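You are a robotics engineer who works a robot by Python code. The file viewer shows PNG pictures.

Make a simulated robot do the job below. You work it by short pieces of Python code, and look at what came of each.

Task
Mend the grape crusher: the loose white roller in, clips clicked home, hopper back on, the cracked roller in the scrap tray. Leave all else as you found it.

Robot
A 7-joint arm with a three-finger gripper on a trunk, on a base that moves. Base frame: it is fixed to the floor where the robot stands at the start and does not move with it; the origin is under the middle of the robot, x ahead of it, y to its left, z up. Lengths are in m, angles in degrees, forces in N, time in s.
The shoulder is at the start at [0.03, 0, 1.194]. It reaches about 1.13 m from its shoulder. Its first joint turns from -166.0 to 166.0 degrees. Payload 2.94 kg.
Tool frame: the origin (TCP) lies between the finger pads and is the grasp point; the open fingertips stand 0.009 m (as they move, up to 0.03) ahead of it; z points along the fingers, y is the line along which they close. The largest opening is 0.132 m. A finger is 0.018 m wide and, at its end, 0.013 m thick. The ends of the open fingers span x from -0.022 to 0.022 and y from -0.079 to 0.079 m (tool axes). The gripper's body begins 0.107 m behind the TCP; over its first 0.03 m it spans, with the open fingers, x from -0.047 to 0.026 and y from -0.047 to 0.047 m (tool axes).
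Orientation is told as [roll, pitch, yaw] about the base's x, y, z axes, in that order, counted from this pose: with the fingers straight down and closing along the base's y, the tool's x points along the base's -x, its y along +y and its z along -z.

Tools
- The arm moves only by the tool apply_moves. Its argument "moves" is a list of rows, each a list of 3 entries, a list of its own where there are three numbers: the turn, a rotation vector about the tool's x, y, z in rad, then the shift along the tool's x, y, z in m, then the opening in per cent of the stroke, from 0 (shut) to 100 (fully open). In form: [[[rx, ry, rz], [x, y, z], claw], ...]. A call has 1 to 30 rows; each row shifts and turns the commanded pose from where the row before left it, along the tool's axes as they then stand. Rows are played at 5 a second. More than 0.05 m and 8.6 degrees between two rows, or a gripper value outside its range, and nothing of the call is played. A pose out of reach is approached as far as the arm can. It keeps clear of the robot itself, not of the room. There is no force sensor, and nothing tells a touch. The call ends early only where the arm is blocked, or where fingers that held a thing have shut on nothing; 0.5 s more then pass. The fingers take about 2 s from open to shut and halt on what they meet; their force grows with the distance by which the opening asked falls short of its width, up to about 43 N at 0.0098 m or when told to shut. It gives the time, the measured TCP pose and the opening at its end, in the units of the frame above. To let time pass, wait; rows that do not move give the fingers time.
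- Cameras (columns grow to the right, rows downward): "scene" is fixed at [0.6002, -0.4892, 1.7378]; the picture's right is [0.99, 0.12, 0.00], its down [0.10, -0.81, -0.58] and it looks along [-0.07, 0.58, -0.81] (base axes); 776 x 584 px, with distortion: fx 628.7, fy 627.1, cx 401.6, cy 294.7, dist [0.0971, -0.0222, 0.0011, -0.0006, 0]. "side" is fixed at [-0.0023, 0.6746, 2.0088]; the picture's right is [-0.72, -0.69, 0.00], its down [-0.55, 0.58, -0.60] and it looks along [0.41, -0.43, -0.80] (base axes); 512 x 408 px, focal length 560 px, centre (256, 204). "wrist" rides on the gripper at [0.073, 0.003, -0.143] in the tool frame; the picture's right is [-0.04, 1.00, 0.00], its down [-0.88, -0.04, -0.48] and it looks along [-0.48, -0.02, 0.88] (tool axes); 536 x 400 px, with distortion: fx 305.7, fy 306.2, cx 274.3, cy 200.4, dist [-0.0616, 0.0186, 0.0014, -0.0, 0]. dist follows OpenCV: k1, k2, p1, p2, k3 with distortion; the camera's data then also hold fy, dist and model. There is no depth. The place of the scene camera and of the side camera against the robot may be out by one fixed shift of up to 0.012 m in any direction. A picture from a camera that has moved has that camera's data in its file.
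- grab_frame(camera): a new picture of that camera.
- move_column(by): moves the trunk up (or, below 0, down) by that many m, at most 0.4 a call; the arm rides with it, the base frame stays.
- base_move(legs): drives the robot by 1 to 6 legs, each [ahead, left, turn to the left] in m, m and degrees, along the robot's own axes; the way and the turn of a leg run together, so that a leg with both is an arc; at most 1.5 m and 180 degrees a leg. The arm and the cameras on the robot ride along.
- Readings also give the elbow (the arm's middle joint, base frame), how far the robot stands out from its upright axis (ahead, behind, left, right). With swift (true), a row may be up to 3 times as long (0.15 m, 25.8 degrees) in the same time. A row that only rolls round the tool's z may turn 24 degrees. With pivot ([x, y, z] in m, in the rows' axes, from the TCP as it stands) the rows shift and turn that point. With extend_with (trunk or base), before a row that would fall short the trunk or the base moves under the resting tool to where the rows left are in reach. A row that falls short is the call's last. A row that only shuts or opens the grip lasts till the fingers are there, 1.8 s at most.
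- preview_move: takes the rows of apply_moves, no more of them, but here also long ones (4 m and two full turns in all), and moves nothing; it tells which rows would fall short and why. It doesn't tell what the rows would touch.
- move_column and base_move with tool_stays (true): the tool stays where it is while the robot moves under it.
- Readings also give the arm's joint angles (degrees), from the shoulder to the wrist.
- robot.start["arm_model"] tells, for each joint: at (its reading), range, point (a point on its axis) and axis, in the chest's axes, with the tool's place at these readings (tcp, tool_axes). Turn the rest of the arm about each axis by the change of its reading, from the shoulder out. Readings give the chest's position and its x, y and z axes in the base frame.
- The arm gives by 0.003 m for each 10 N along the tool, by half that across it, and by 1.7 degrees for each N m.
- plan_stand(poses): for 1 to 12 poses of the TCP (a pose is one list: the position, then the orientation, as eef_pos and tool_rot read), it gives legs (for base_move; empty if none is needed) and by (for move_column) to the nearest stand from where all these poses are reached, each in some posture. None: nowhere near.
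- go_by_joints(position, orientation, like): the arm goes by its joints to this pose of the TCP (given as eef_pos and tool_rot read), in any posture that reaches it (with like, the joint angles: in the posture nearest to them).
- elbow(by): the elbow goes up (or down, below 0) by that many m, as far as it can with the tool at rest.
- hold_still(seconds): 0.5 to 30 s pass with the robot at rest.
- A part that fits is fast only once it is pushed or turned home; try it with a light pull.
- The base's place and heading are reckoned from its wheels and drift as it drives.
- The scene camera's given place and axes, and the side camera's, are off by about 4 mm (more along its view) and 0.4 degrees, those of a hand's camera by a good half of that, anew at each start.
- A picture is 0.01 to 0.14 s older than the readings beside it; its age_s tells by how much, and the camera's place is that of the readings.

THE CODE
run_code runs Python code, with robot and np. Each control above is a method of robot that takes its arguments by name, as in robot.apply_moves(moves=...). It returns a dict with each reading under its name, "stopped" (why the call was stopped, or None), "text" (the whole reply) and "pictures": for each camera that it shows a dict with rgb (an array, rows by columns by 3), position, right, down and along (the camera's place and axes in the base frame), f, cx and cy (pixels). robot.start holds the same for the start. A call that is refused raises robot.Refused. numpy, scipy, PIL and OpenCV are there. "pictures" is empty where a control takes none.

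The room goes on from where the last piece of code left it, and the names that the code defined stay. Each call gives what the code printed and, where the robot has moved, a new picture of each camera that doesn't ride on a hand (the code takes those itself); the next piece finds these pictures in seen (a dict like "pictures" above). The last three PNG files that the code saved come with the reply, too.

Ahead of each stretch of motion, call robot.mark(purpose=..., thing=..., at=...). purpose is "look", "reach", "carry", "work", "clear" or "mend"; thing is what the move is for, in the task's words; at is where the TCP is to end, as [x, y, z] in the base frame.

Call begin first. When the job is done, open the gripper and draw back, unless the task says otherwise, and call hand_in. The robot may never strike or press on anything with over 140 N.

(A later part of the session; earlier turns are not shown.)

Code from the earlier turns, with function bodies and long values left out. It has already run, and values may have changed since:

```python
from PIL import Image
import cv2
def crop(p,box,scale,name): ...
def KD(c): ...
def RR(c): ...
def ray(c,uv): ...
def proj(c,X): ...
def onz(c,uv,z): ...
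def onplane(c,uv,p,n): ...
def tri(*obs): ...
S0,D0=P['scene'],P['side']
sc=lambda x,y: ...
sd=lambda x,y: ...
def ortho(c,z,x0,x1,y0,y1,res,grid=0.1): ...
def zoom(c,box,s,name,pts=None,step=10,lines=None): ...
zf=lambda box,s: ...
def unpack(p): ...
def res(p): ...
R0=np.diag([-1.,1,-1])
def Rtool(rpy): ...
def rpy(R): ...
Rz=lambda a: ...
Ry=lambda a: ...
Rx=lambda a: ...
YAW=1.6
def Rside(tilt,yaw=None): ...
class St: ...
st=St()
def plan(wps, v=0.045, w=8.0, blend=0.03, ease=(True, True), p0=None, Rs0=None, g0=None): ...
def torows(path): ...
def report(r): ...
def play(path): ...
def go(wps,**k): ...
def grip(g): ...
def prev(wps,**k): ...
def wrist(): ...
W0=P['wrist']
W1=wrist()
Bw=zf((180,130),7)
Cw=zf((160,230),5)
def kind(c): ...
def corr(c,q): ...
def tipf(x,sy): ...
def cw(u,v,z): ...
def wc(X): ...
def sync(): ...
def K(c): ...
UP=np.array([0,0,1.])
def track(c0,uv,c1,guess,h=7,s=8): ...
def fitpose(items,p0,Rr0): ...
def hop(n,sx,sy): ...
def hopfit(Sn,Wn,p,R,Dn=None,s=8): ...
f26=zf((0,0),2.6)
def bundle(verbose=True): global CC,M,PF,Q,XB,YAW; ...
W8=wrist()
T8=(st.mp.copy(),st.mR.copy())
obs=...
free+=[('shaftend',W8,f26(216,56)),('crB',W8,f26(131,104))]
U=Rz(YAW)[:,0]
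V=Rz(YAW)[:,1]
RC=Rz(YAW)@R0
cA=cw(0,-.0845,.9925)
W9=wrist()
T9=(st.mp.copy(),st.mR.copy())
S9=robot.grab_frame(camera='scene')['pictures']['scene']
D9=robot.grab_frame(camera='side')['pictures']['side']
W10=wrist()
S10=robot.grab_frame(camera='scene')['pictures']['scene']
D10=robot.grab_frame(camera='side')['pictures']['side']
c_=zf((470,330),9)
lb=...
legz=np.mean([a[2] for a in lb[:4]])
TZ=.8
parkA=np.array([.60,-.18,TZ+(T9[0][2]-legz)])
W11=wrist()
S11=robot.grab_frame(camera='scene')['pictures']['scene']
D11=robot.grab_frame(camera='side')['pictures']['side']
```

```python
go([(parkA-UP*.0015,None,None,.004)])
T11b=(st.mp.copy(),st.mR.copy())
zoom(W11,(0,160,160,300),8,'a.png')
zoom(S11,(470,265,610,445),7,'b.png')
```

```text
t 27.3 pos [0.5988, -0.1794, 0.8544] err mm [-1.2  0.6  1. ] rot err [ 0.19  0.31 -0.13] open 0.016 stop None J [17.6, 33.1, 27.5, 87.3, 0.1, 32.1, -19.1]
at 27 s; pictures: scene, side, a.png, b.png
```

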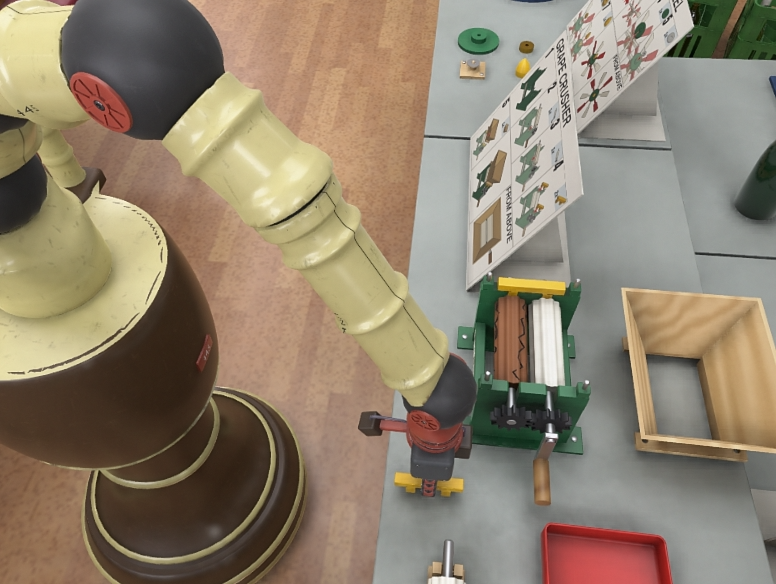

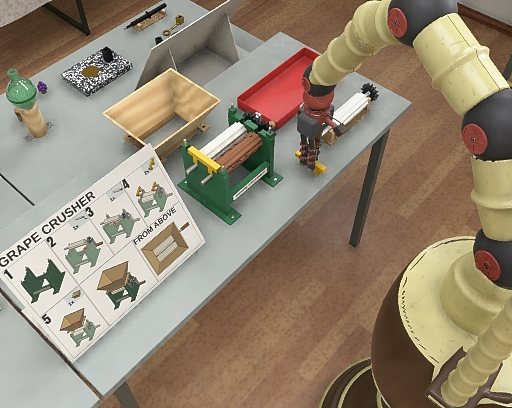

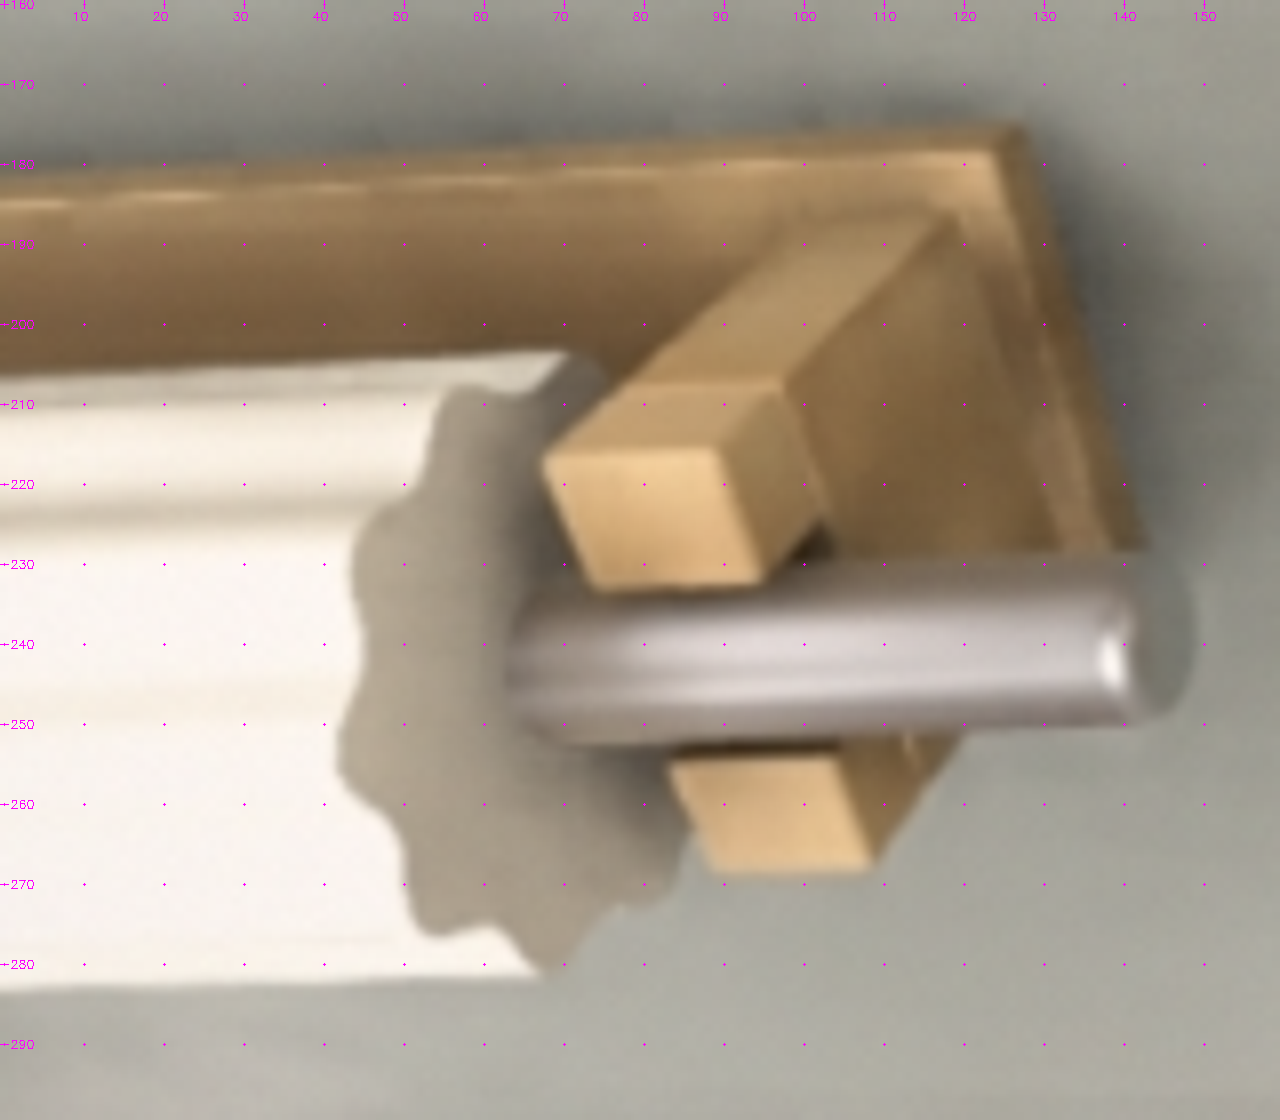

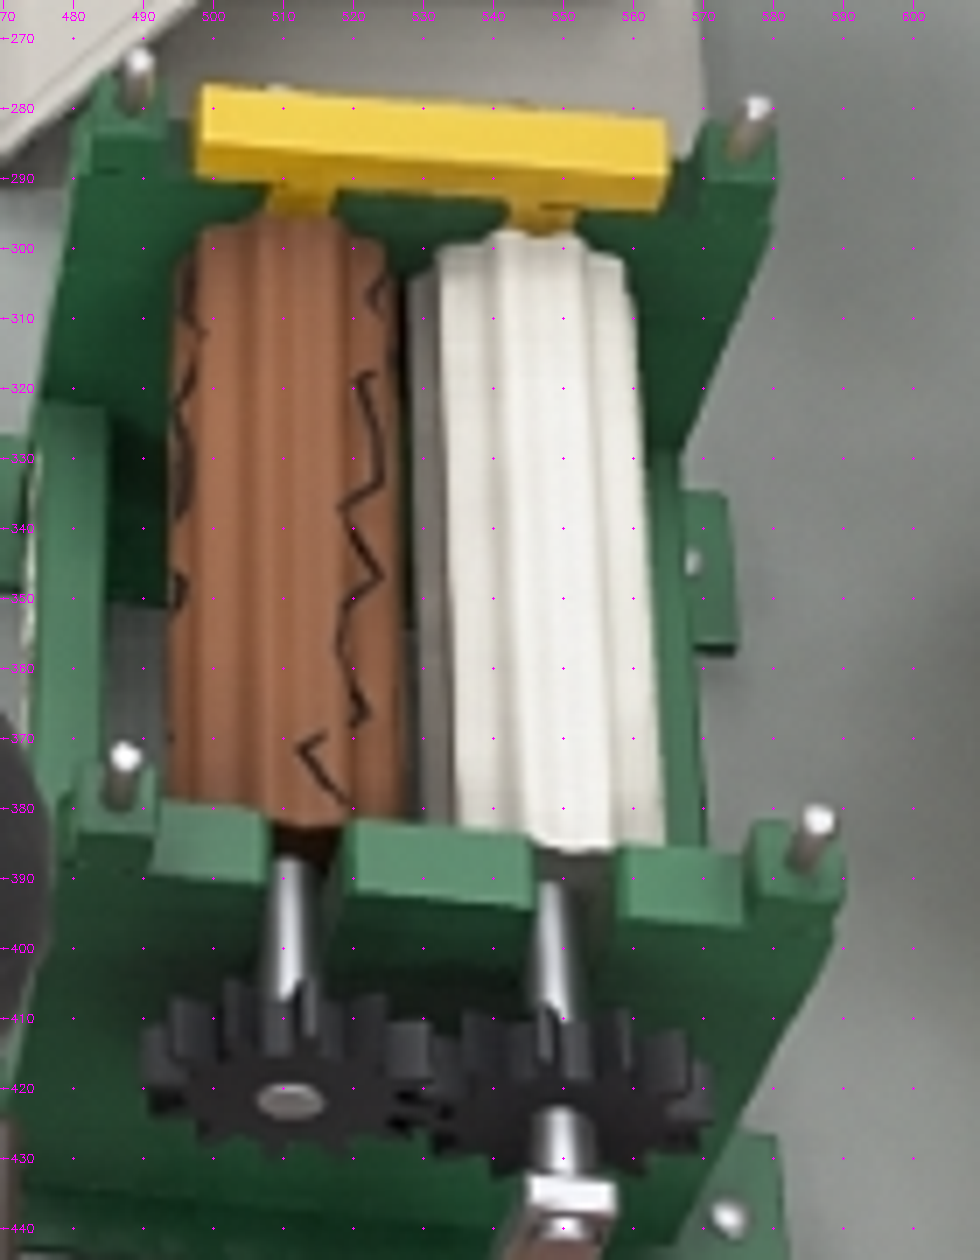

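```python
go([(parkA-UP*.004,None,None,.004)])
T11c=(st.mp.copy(),st.mR.copy())
if st.mp[2]-st.p[2]>.0015:
    robot.mark(purpose='clear',thing='clip',at=(st.p+UP*.1).tolist())
    grip(28); TA=(st.mp.copy(),st.mR.copy()); WA=wrist(); sync()
    cB=cw(0,.0855,.9915)
    robot.mark(purpose='reach',thing='clip',at=cB.tolist())
    go([(np.r_[st.p[:2],.96],None,None),(np.array([.625,-.11,1.06]),RC,None),(cB+UP*.07,None,None),(cB+UP*.03,None,30)],blend=.04)
    W12=wrist(); zoom(W12,(0,0,536,400),2.6,'a.png',step=20);T12=(st.mp.copy(),st.mR.copy())
    zoom(WA,(0,0,536,400),2,'b.png',step=20)
```

```text
t 27.9 pos [0.5982, -0.1786, 0.8536] err mm [-1.8  1.4  2.7] rot err [ 0.19  0.31 -0.13] open 0.016 stop None J [17.6, 33.2, 27.6, 87.2, 0.1, 32.0, -19.1]
t 28.9 pos [0.5981, -0.1786, 0.8527] err mm [-1.9  1.4  1.8] rot err [ 0.19  0.31 -0.13] open 0.0368 stop None J [17.6, 33.3, 27.6, 87.2, 0.1, 31.9, -19.1]
t 33.1 pos [0.7241, 0.0946, 1.0208] err mm [ 0.3  1.4 -0.7] rot err [ 0.01 -0.2  -0.13] open 0.0401 stop None J [-7.7, 34.1, 16.5, 73.0, -0.1, 55.8, 6.3]
at 33 s; pictures: scene, side, a.png, b.png
```

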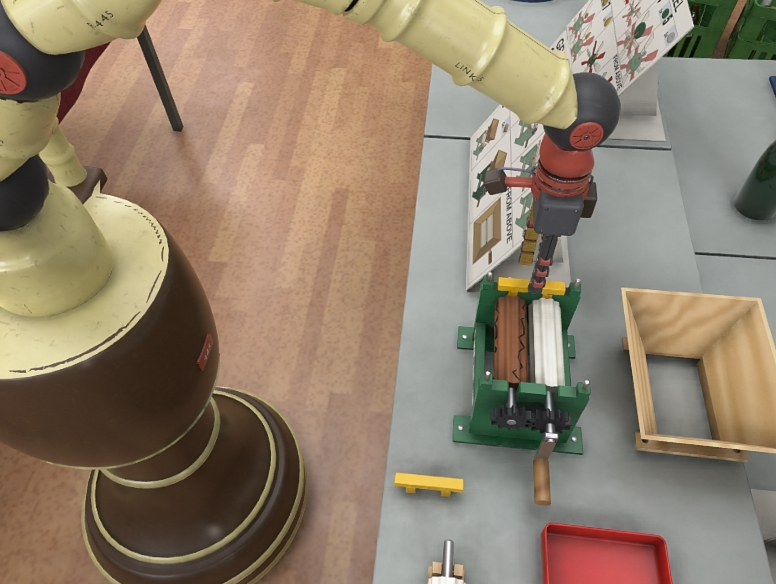

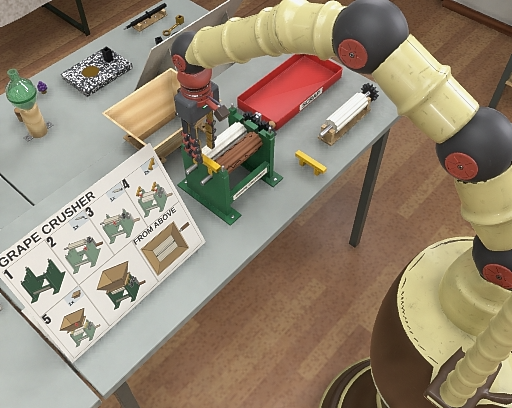

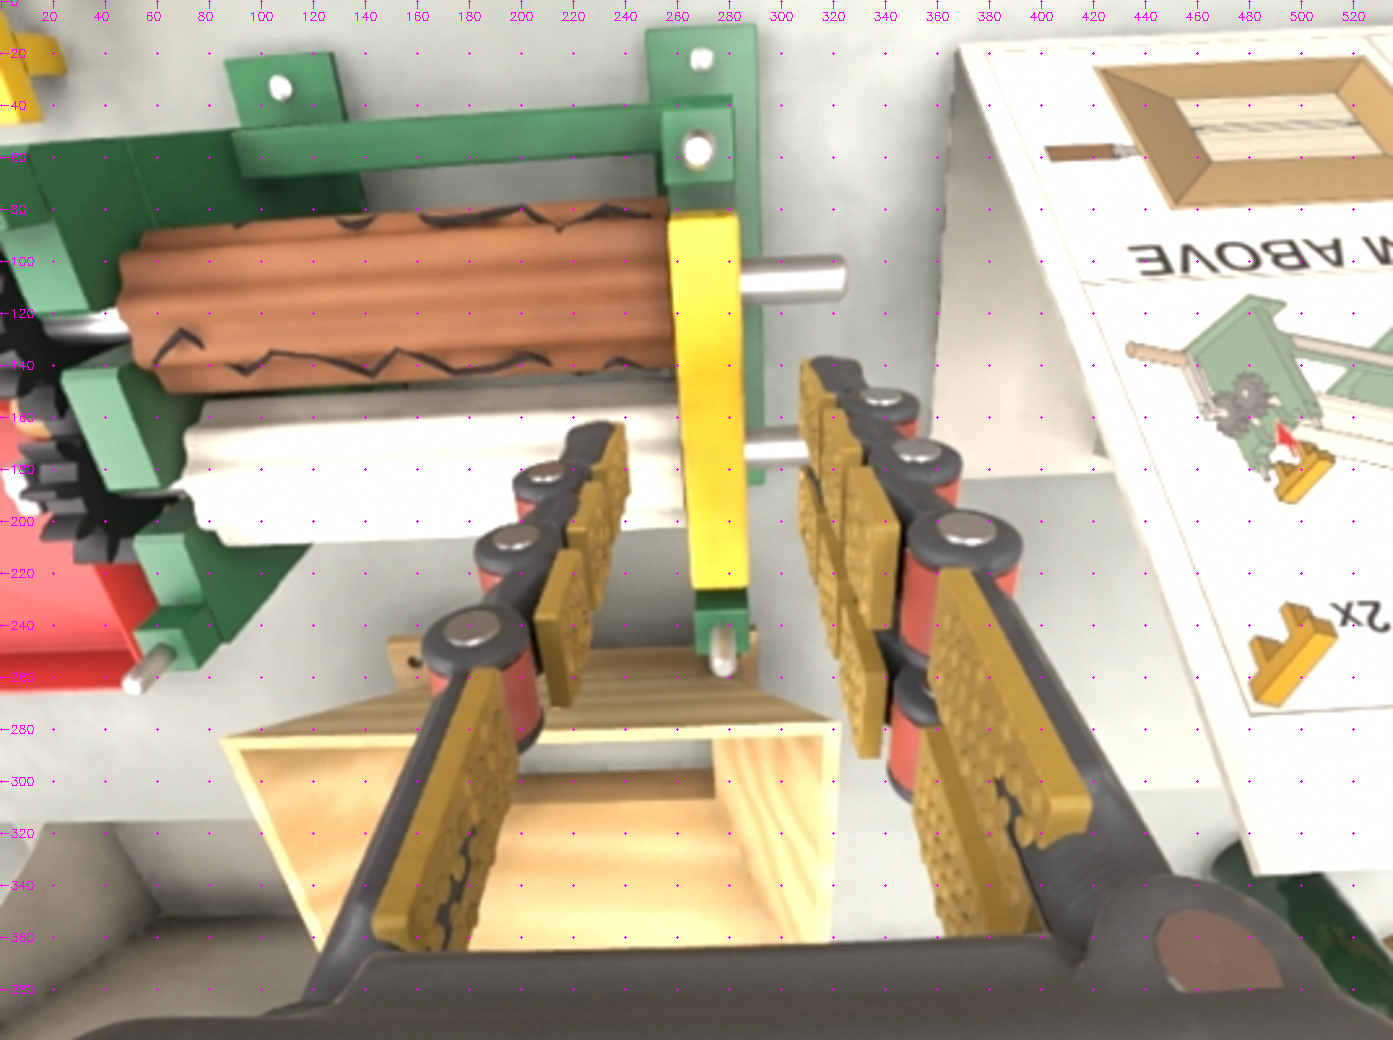

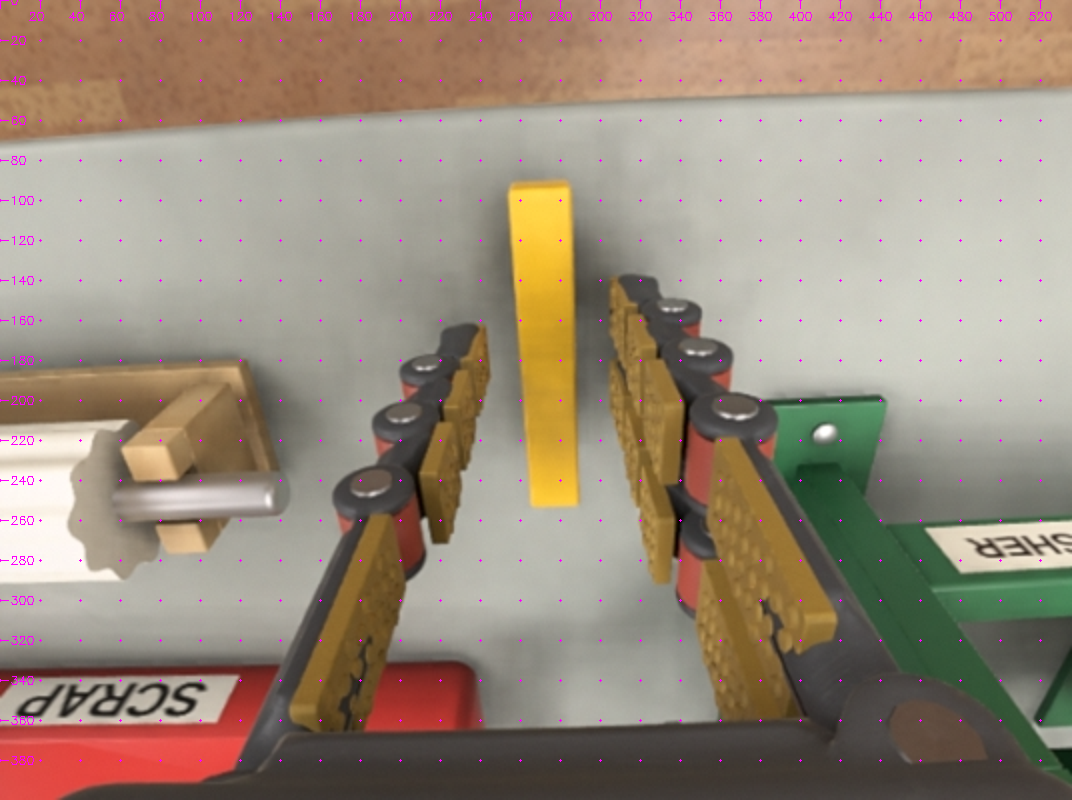

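```python
S12,D12=seen['scene'],seen['side']
def clipfit(c,ztop,ctr):
    # edges of the yellow top face in a top-down map, crusher axes
    k=K(c);res=.0002;us=np.arange(-.06,.06,res);vs=np.arange(-.014,.014,res)
    Uu,Vv=np.meshgrid(us,vs,indexing='ij');c0=wc(ctr)
    X=(np.stack([Uu.ravel()+c0[0],Vv.ravel()+c0[1],np.full(Uu.size,ztop)],1))@Rz(YAW).T+CC
    uv=proj(k,X).reshape(Uu.shape+(2,)).astype(np.float32)
    im=cv2.remap(np.ascontiguousarray(c['rgb']),uv[...,0],uv[...,1],cv2.INTER_LINEAR).astype(float)
    m=(im[...,0]-im[...,2]>70)&(im[...,0]>165)&(im[...,1]>.68*im[...,0])
    mid=m[:,np.abs(vs)<.003].mean(1)>.5;u0,u1=us[mid][[0,-1]]
    out=[]
    for sel in[(us>u0+.002)&(us<u0+.008),(us<u1-.002)&(us>u1-.008)]:
        p=m[sel].mean(0)>.5;out.append(vs[p][[0,-1]])
    out=np.array(out);ang=np.degrees(np.arctan2(out[1].mean()-out[0].mean(),u1-u0-.01))
    print('clip len %.4f widths'%(u1-u0),np.diff(out).ravel(),'off mm %.1f %.1f ang %.2f'%((u0+u1)*500,out.mean()*1e3,ang))
    return cw(c0[0]+(u0+u1)/2,c0[1]+out.mean(),ztop),ang
print(wc(clipfit(W8,.973,T8[0])[0]));print(wc(clipfit(W9,.973,T9[0])[0]))
pB,an=clipfit(W12,.973,st.mp);print(wc(pB))
assert np.linalg.norm((pB-cB)[:2])<.003
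sync();cB=np.r_[pB[:2],.9915]
robot.mark(purpose='reach',thing='clip',at=cB.tolist())
go([(cB,RC,22)],v=.02);grip(0)
W13=wrist();T13=(st.mp.copy(),st.mR.copy());clipfit(W13,.973,st.mp)
assert .013<st.last['opening']<.018
robot.mark(purpose='work',thing='clip',at=(cB+UP*.06).tolist())
go([(cB+UP*.018,None,None,.005),(cB+UP*.065,None,None,.02)])
W14=wrist(); zoom(W14,(0,0,536,400),2,'a.png',step=20);T14=(st.mp.copy(),st.mR.copy());clipfit(W14,st.mp[2]-.0183,st.mp)
print('sheet corner',tri((K(W12),(369,16)),(K(S11),(466,289))))
```

```text
clip len 0.0998 widths [0.016  0.0164] off mm -1.1 0.8 ang 0.00
[-0.0005 -0.0841  0.973 ]
clip len 0.1004 widths [0.0158 0.0164] off mm 0.8 0.5 ang -0.06
[ 0.0004 -0.0839  0.973 ]
clip len 0.1006 widths [0.0166 0.0166] off mm -1.1 -0.8 ang -0.13
[-0.0008  0.0861  0.973 ]
t 34.2 pos [0.7229, 0.093, 0.9906] err mm [-0.1 -0.8 -0.9] rot err [-0.31  0.19  0.18] open 0.0292 stop None J [-7.7, 35.6, 17.7, 73.0, -0.3, 53.5, 6.2]
t 35.3 pos [0.7231, 0.0944, 0.9914] err mm [ 0.1  0.6 -0.1] rot err [-0.51  0.19  0.18] open 0.0159 stop None J [-7.7, 35.7, 17.7, 72.9, -0.3, 53.6, 6.2]
clip len 0.1002 widths [0.016  0.0162] off mm 1.9 -0.1 ang 0.06
t 37.2 pos [0.7251, 0.0936, 1.0566] err mm [ 2.1 -0.2  0.1] rot err [-0.51  0.29  0.18] open 0.0159 stop None J [-7.7, 32.8, 15.2, 72.2, -0.4, 59.8, 6.2]
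clip len 0.1126 widths [0.0168 0.002 ] off mm 3.5 5.7 ang 7.88
sheet corner (array([0.6314, 0.1922, 0.807 ]), [0.0007, 0.0007])
at 37 s; pictures: scene, side, a.png
```

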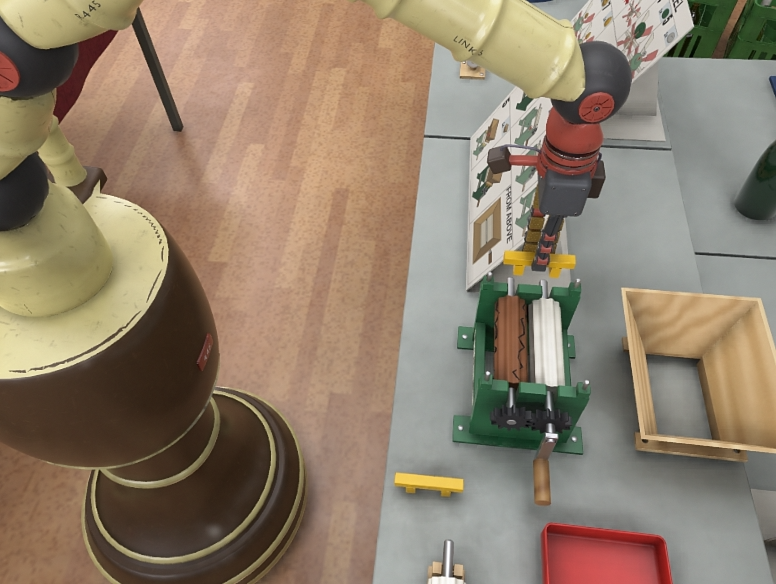

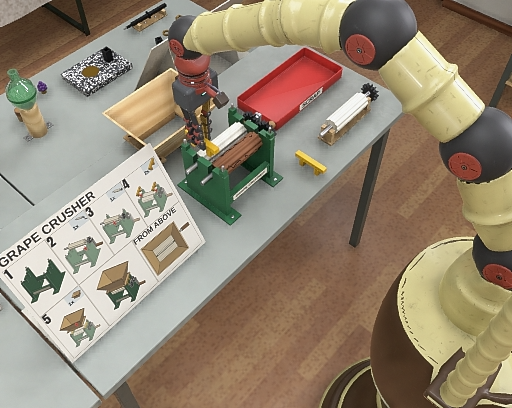

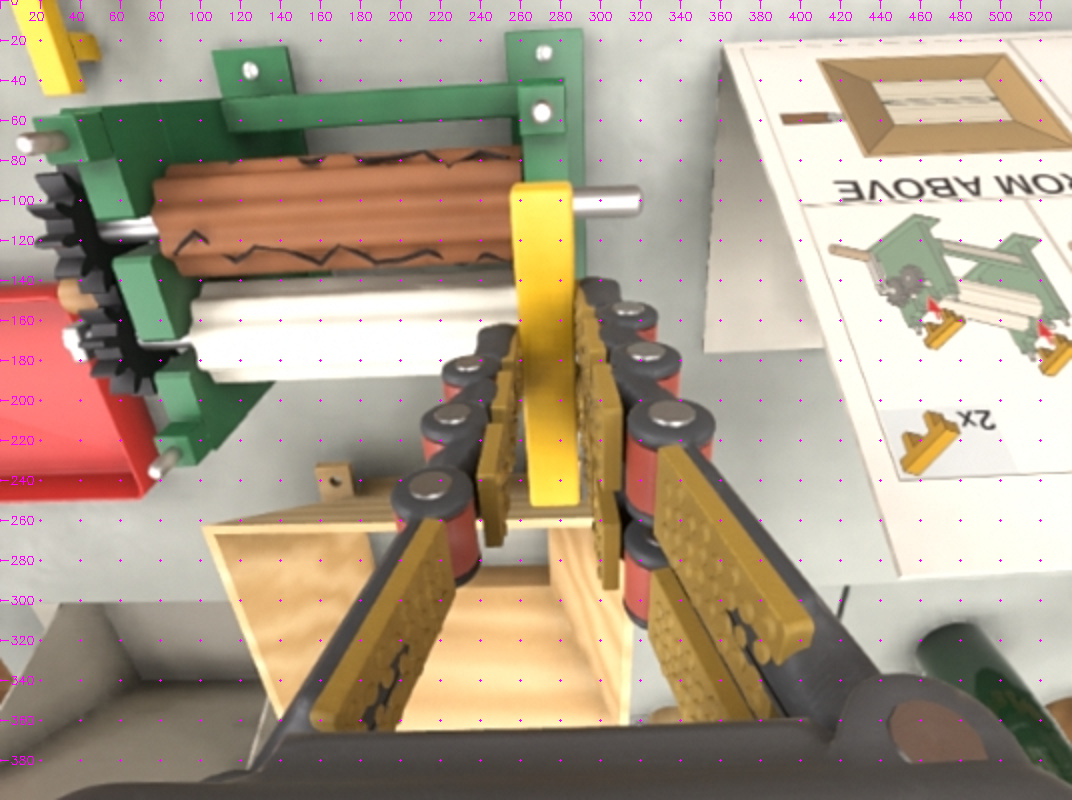

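```python
S14,D14=seen['scene'],seen['side']
parkB=np.array([.585,.145,.8537])
sync()
robot.mark(purpose='carry',thing='clip',at=parkB.tolist())
go([(st.p+[-.04,.025,.005],RC,None),(np.r_[parkB[:2],1.02],None,None),(parkB+UP*.015,None,None,.035),(parkB-UP*.0015,None,None,.006)],blend=.04)
W15=wrist(); zoom(W15,(0,0,536,400),2.6,'a.png',step=20);T15=(st.mp.copy(),st.mR.copy())
```

```text
t 40.1 pos [0.5824, 0.1459, 0.8536] err mm [-2.6  0.9  1.4] rot err [0.2  0.11 0.27] open 0.0159 stop None J [-14.6, 29.1, 31.4, 89.7, 0.2, 29.4, 12.7]
at 40 s; pictures: scene, side, a.png
```

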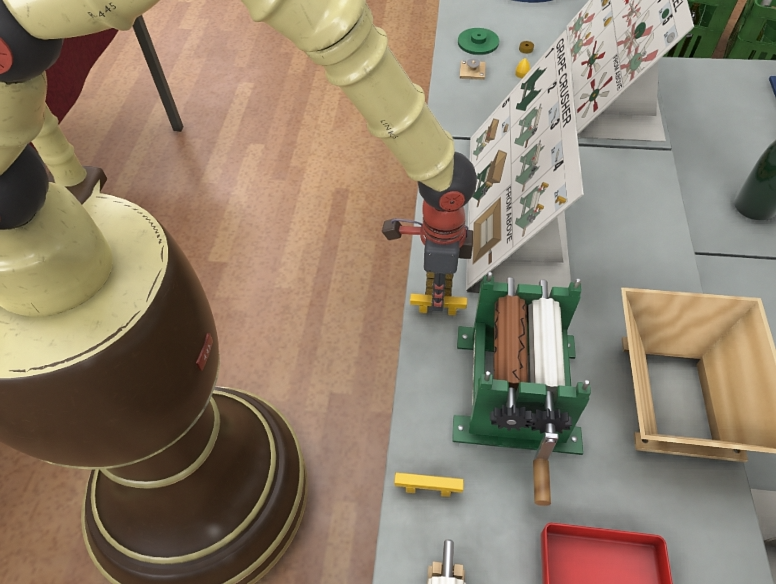

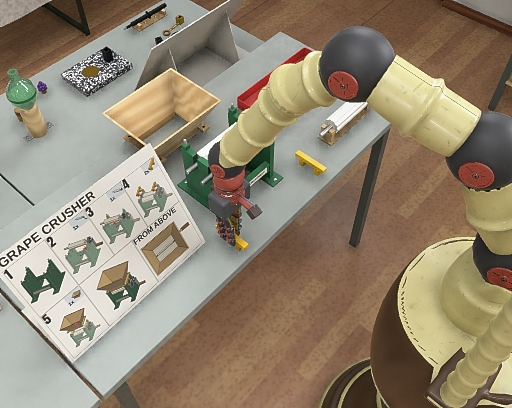

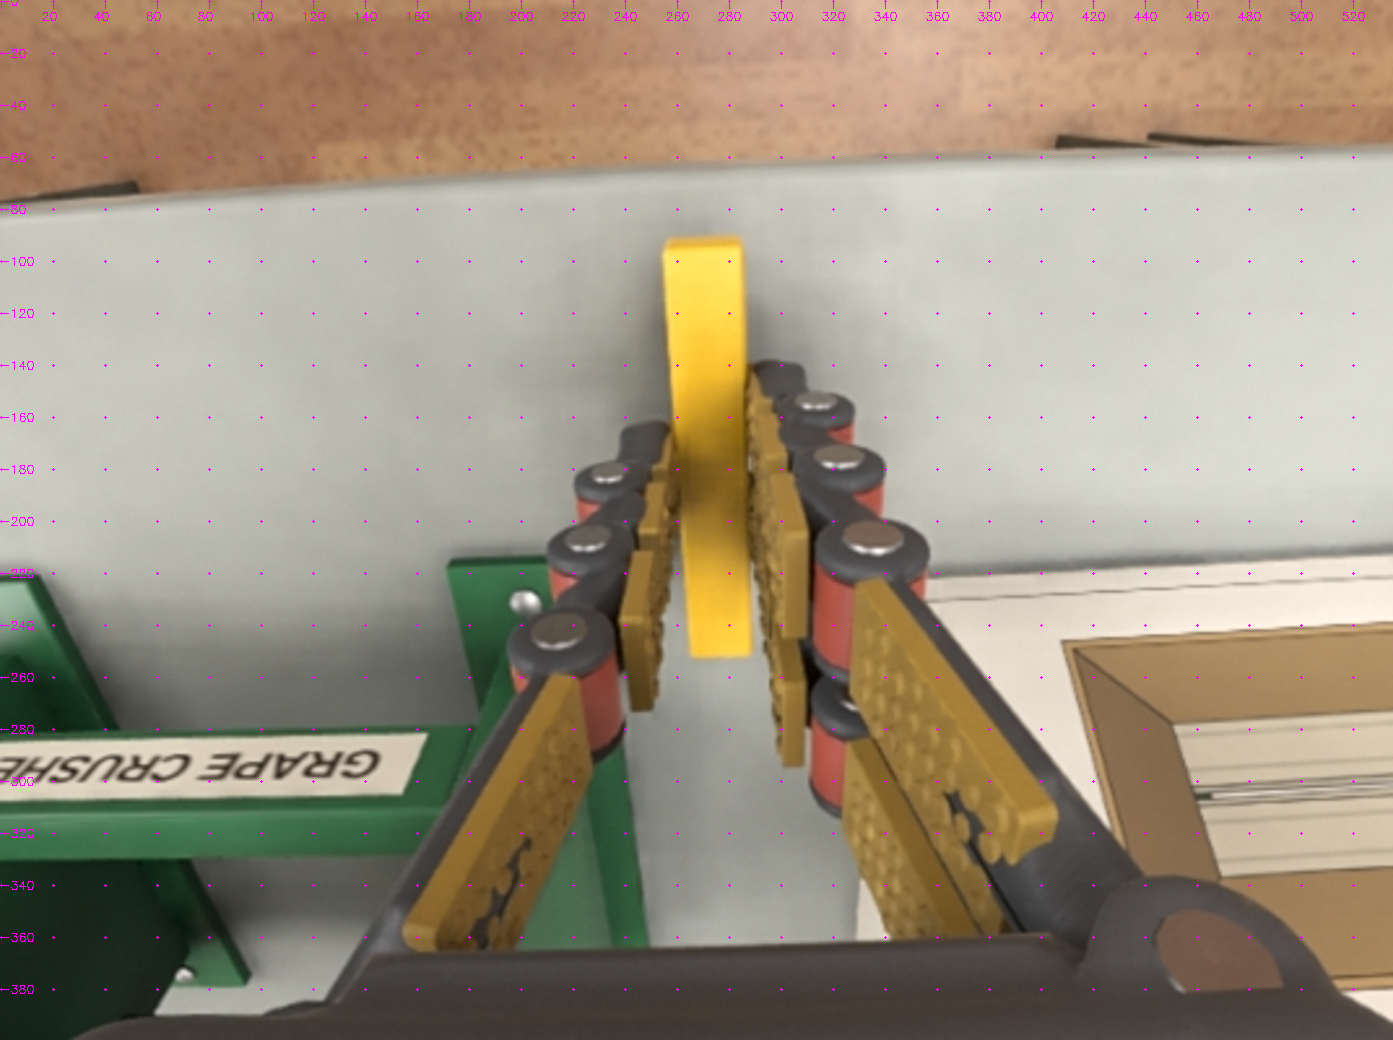

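```python
a_=zf((470,265),7)
print('crossbar top',[wc(onplane(K(S11),a_(*q),cw(0,.077,0),V)) for q in[(45,403),(107,407)]])
def planemap(c,o,e1,e2,h,res=.0001,gain=1.):
    g=np.arange(-h,h,res);A1,A2=np.meshgrid(g,-g)
    X=o+A1.reshape(-1,1)*e1+A2.reshape(-1,1)*e2
    uv=proj(K(c),X).reshape(A1.shape+(2,)).astype(np.float32)
    im=cv2.remap(np.ascontiguousarray(c['rgb']),uv[...,0],uv[...,1],cv2.INTER_CUBIC)
    return (255*(im/255.)**(1/gain)).astype(np.uint8)
im=planemap(S14,cw(0,-.1245,.929),U,UP,.065,gain=1.8)
for u in(-.026,.026): cv2.circle(im,(int(650+u*1e4),650),303,(255,0,255),1)
Image.fromarray(im[250:1100]).save('a.png')
# spare roller
e_=zf((0,160),8)
free=[o for o in free if o[0] not in('shaftend','crA','crB')]
free+=[('shaftend',W11,e_(1160,634)),('shaftend',W1,Bw(259,952)),('shaftend',D0,sd(905,527)),('shaftend',W0,Cw(843,196)),
('crA',W11,e_(654,518)),('crA',W1,Bw(225,1085)),('crA',S0,sc(95,1322)),('crB',W11,e_(773,813)),('crB',W1,Bw(329,1040)),('crB',S0,sc(171,1329)),('crB',W8,f26(131,104))]
f2=zf((0,0),2)
obs+=[('bolt',-1,-1,W11,f2(820,424)),('foot',-1,-1,W11,f2(762,395)),('bolt',-1,1,W12,f26(701,59)),('bolt',-1,-1,W12,f26(280,87)),('pin',-1,1,W12,f26(697,149)),('pin',1,1,W12,f26(723,666)),('pin',1,-1,W12,f26(135,684)),('bolt',-1,1,W15,f26(525,602))]
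bundle();U=Rz(YAW)[:,0];V=Rz(YAW)[:,1];RC=Rz(YAW)@R0
zoom(W1,(195,320,265,375),16,'b.png',step=5)
zoom(D14,(310,70,390,150),14,'c.png',step=5)
```

```text
crossbar top [array([-0.0733,  0.077 ,  0.8658]), array([-0.0588,  0.077 ,  0.8662])]
Q [[ 0.001  -0.0053 -0.0016]
 [-0.0015 -0.0005 -0.0053]
 [-0.0029  0.0019  0.0006]
 [-0.0009  0.      0.0102]
 [-0.0022 -0.0004 -0.0033]
 [ 0.     -0.0013  0.0007]
 [-0.0009 -0.0019 -0.0012]]
C [0.7262 0.0082 0.    ] 1.5708604173842768
[[-0.     -0.0002 -0.0006 -0.0005  0.0025  0.0003]
 [-0.0008 -0.0005 -0.0004 -0.002   0.0013 -0.0003]
 [-0.0003  0.0007 -0.      0.0024  0.001  -0.0009]
 [ 0.0001  0.0002  0.0004 -0.001  -0.0027  0.0014]
 [-0.0001 -0.0003  0.     -0.0005  0.0002 -0.0007]
 [ 0.0002  0.0002  0.      0.002  -0.0027 -0.0001]
 [ 0.0003 -0.0004  0.0005 -0.     -0.0013 -0.    ]
 [ 0.0004 -0.0003 -0.0004  0.     -0.0015 -0.0002]
 [ 0.      0.0001  0.      0.0017 -0.0004  0.0014]]
bolt [0.0882 0.0849 0.807 ]
clip [0.0499 0.0927 0.9728]
clipb [0.0494 0.077  0.9602]
clipi [0.0499 0.0771 0.9728]
fl [0.0781 0.0988 0.9744]
foot [0.0995 0.1067 0.8041]
pin [0.065  0.085  0.9895]
rim [0.1043 0.1281 1.079 ]
rin [0.0979 0.1215 1.079 ]
thr [0.0448 0.0728 0.9823]
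crA [ 0.6206 -0.2959  0.8489]
crB [ 0.6486 -0.295   0.8491]
gearN [ 0.7037 -0.117   0.9297]
hend [ 0.7582 -0.1959  0.8552]
lab1 [ 0.7645 -0.3249  0.8334]
lab2 [ 0.7681 -0.4358  0.8326]
shaftend [ 0.6329 -0.2599  0.8474]
tip32 [0.0099 0.0208 0.031 ]
tip45 [0.0097 0.0305 0.0279]
[]
sd [0.0004 0.0003 0.0015 0.0003 0.0002 0.0013]
at 40 s; pictures: a.png, b.png, c.png
```

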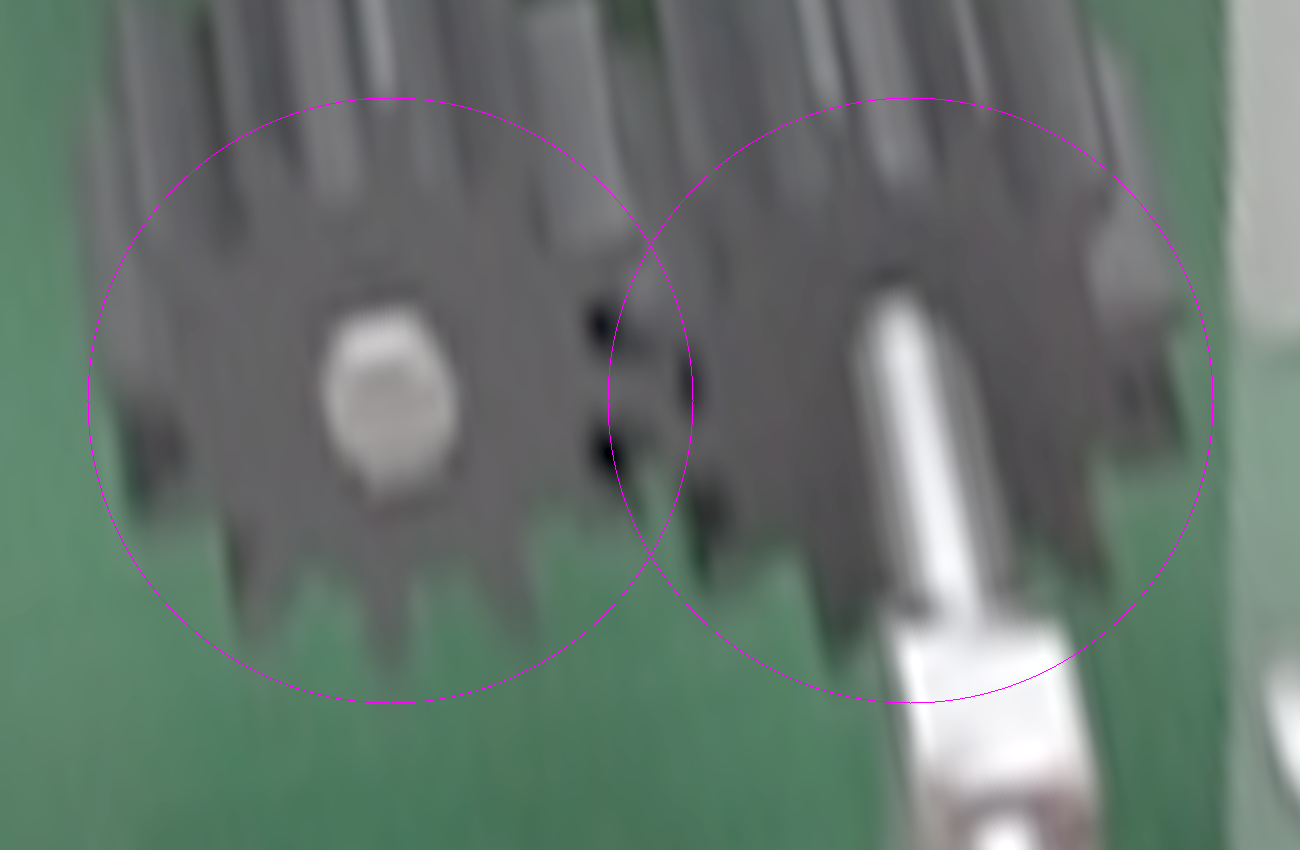

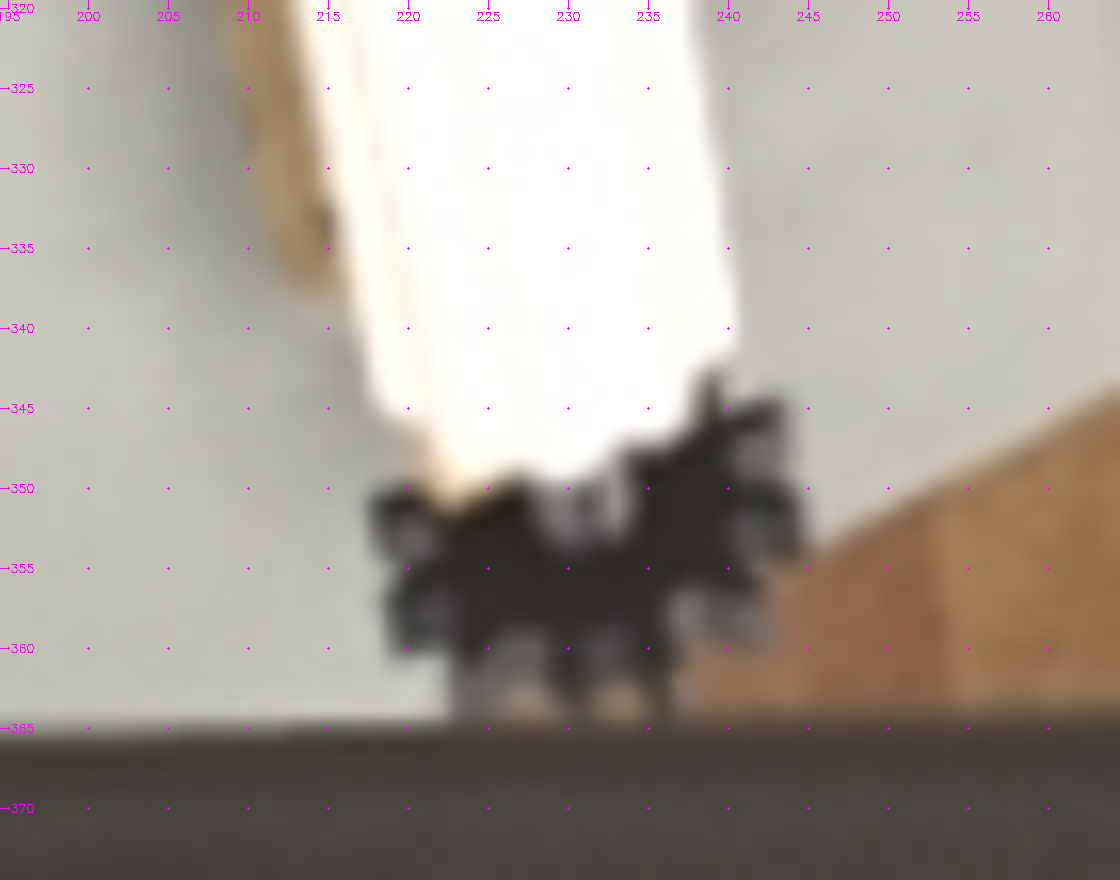

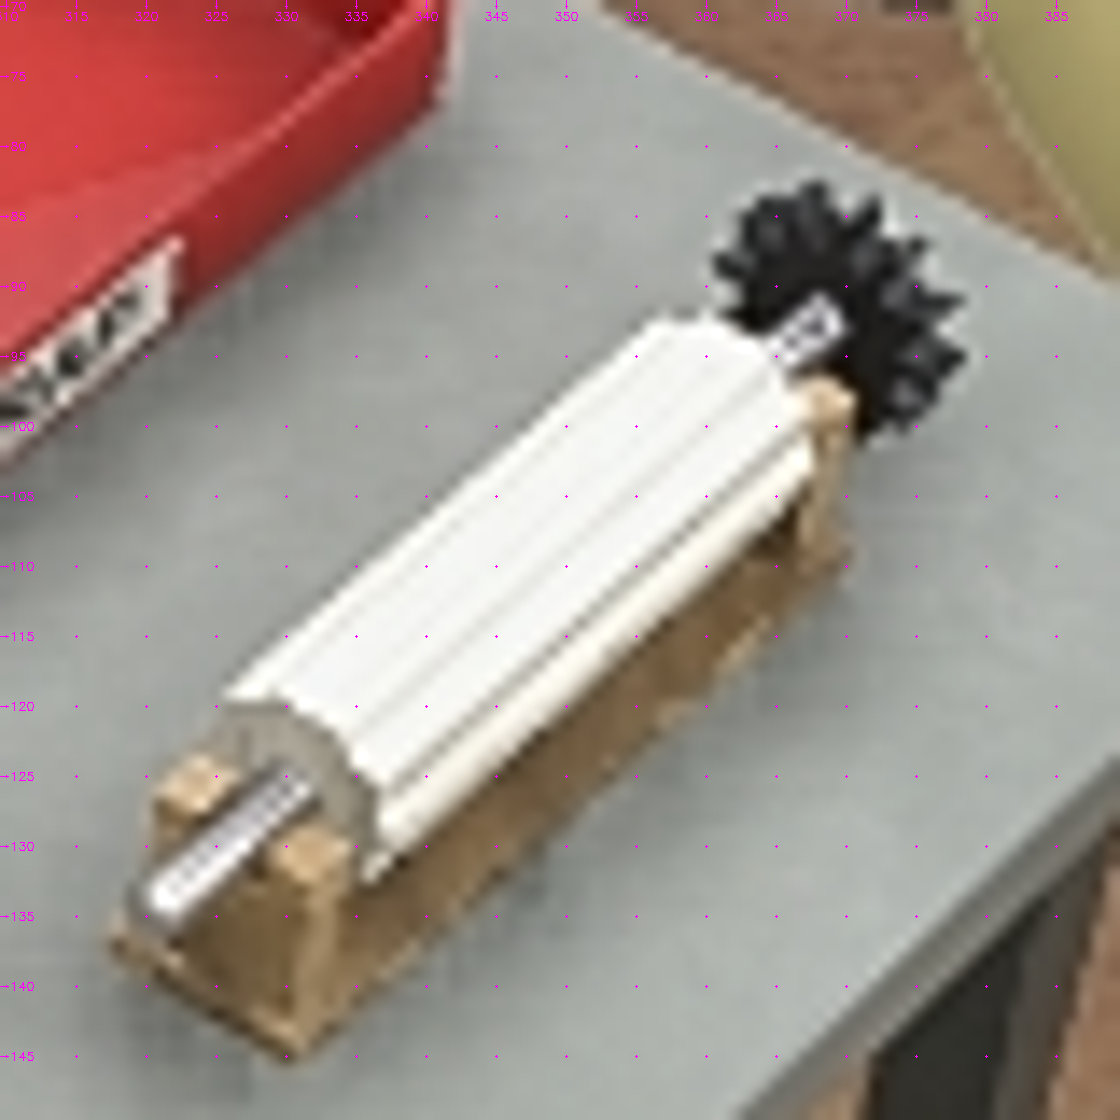

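```python
robot.mark(purpose='clear',thing='clip',at=(st.p+UP*.08).tolist())
grip(28); TB=(st.mp.copy(),st.mR.copy()); WB=wrist(); sync()
AX=cw(-.026,-.008,.9305)
def rp(ax,t,back=0.): R=Rside(t); return ax-R[:,2]*(.018+back),R
robot.mark(purpose='reach',thing='cracked roller',at=rp(AX,60)[0].tolist())
wps=[(np.r_[st.p[:2],.93],None,None),(np.array([.56,.075,.995]),Rz(YAW)@Ry(-28)@Rz(-48)@R0,38),(*rp(AX,60,.11),50),(*rp(AX,60,.055),52)]
prev(wps)
```

```text
t 41.1 pos [0.5825, 0.1445, 0.8513] err mm [-2.5 -0.5 -0.9] rot err [0.2  0.11 0.27] open 0.037 stop None J [-14.6, 29.2, 31.4, 89.7, 0.3, 29.4, 12.6]
19 rows
every row is in reach
at 41 s; pictures: scene, side
```

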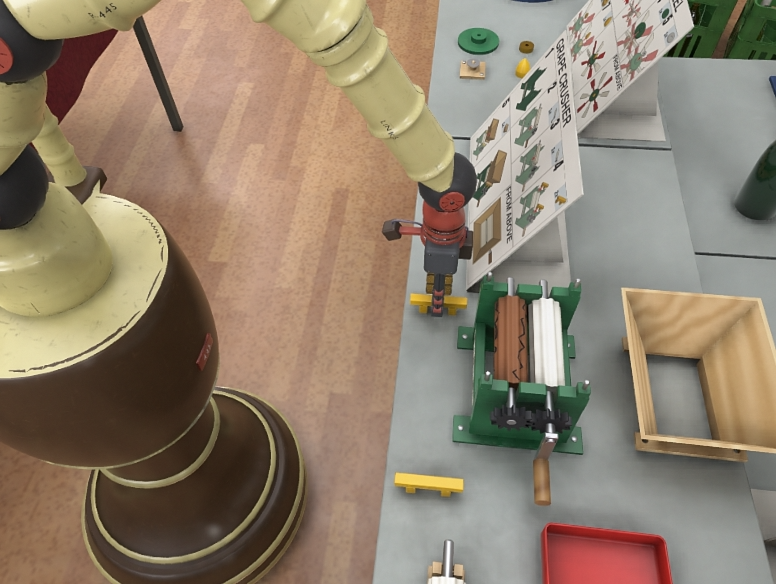

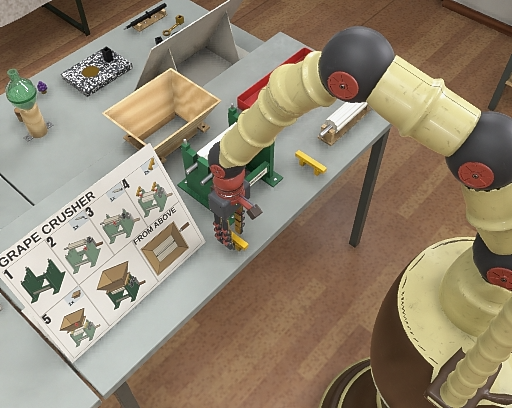

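```python
AX=cw(-.026,.012,.9305)
robot.mark(purpose='reach',thing='cracked roller',at=rp(AX,60)[0].tolist())
wps=[(np.r_[st.p[:2],.93],None,None),(np.array([.565,.05,1.0]),Rz(YAW)@Ry(-16)@Rz(-55)@R0,38),(*rp(AX,45,.11),48),(*rp(AX,60,.055),52)]
prev(wps);go(wps)
W16=wrist(); zoom(W16,(0,0,536,400),2.6,'a.png',step=20);T16=(st.mp.copy(),st.mR.copy())
```

```text
19 rows
every row is in reach
t 46.7 pos [0.6367, 0.0185, 0.9688] err mm [0.1 0.8 1.8] rot err [ 0.11 -0.4  -0.27] open 0.0666 stop None J [-1.7, -27.1, 96.2, 79.7, 0.5, -29.4, 90.0]
at 47 s; pictures: scene, side, a.png
```

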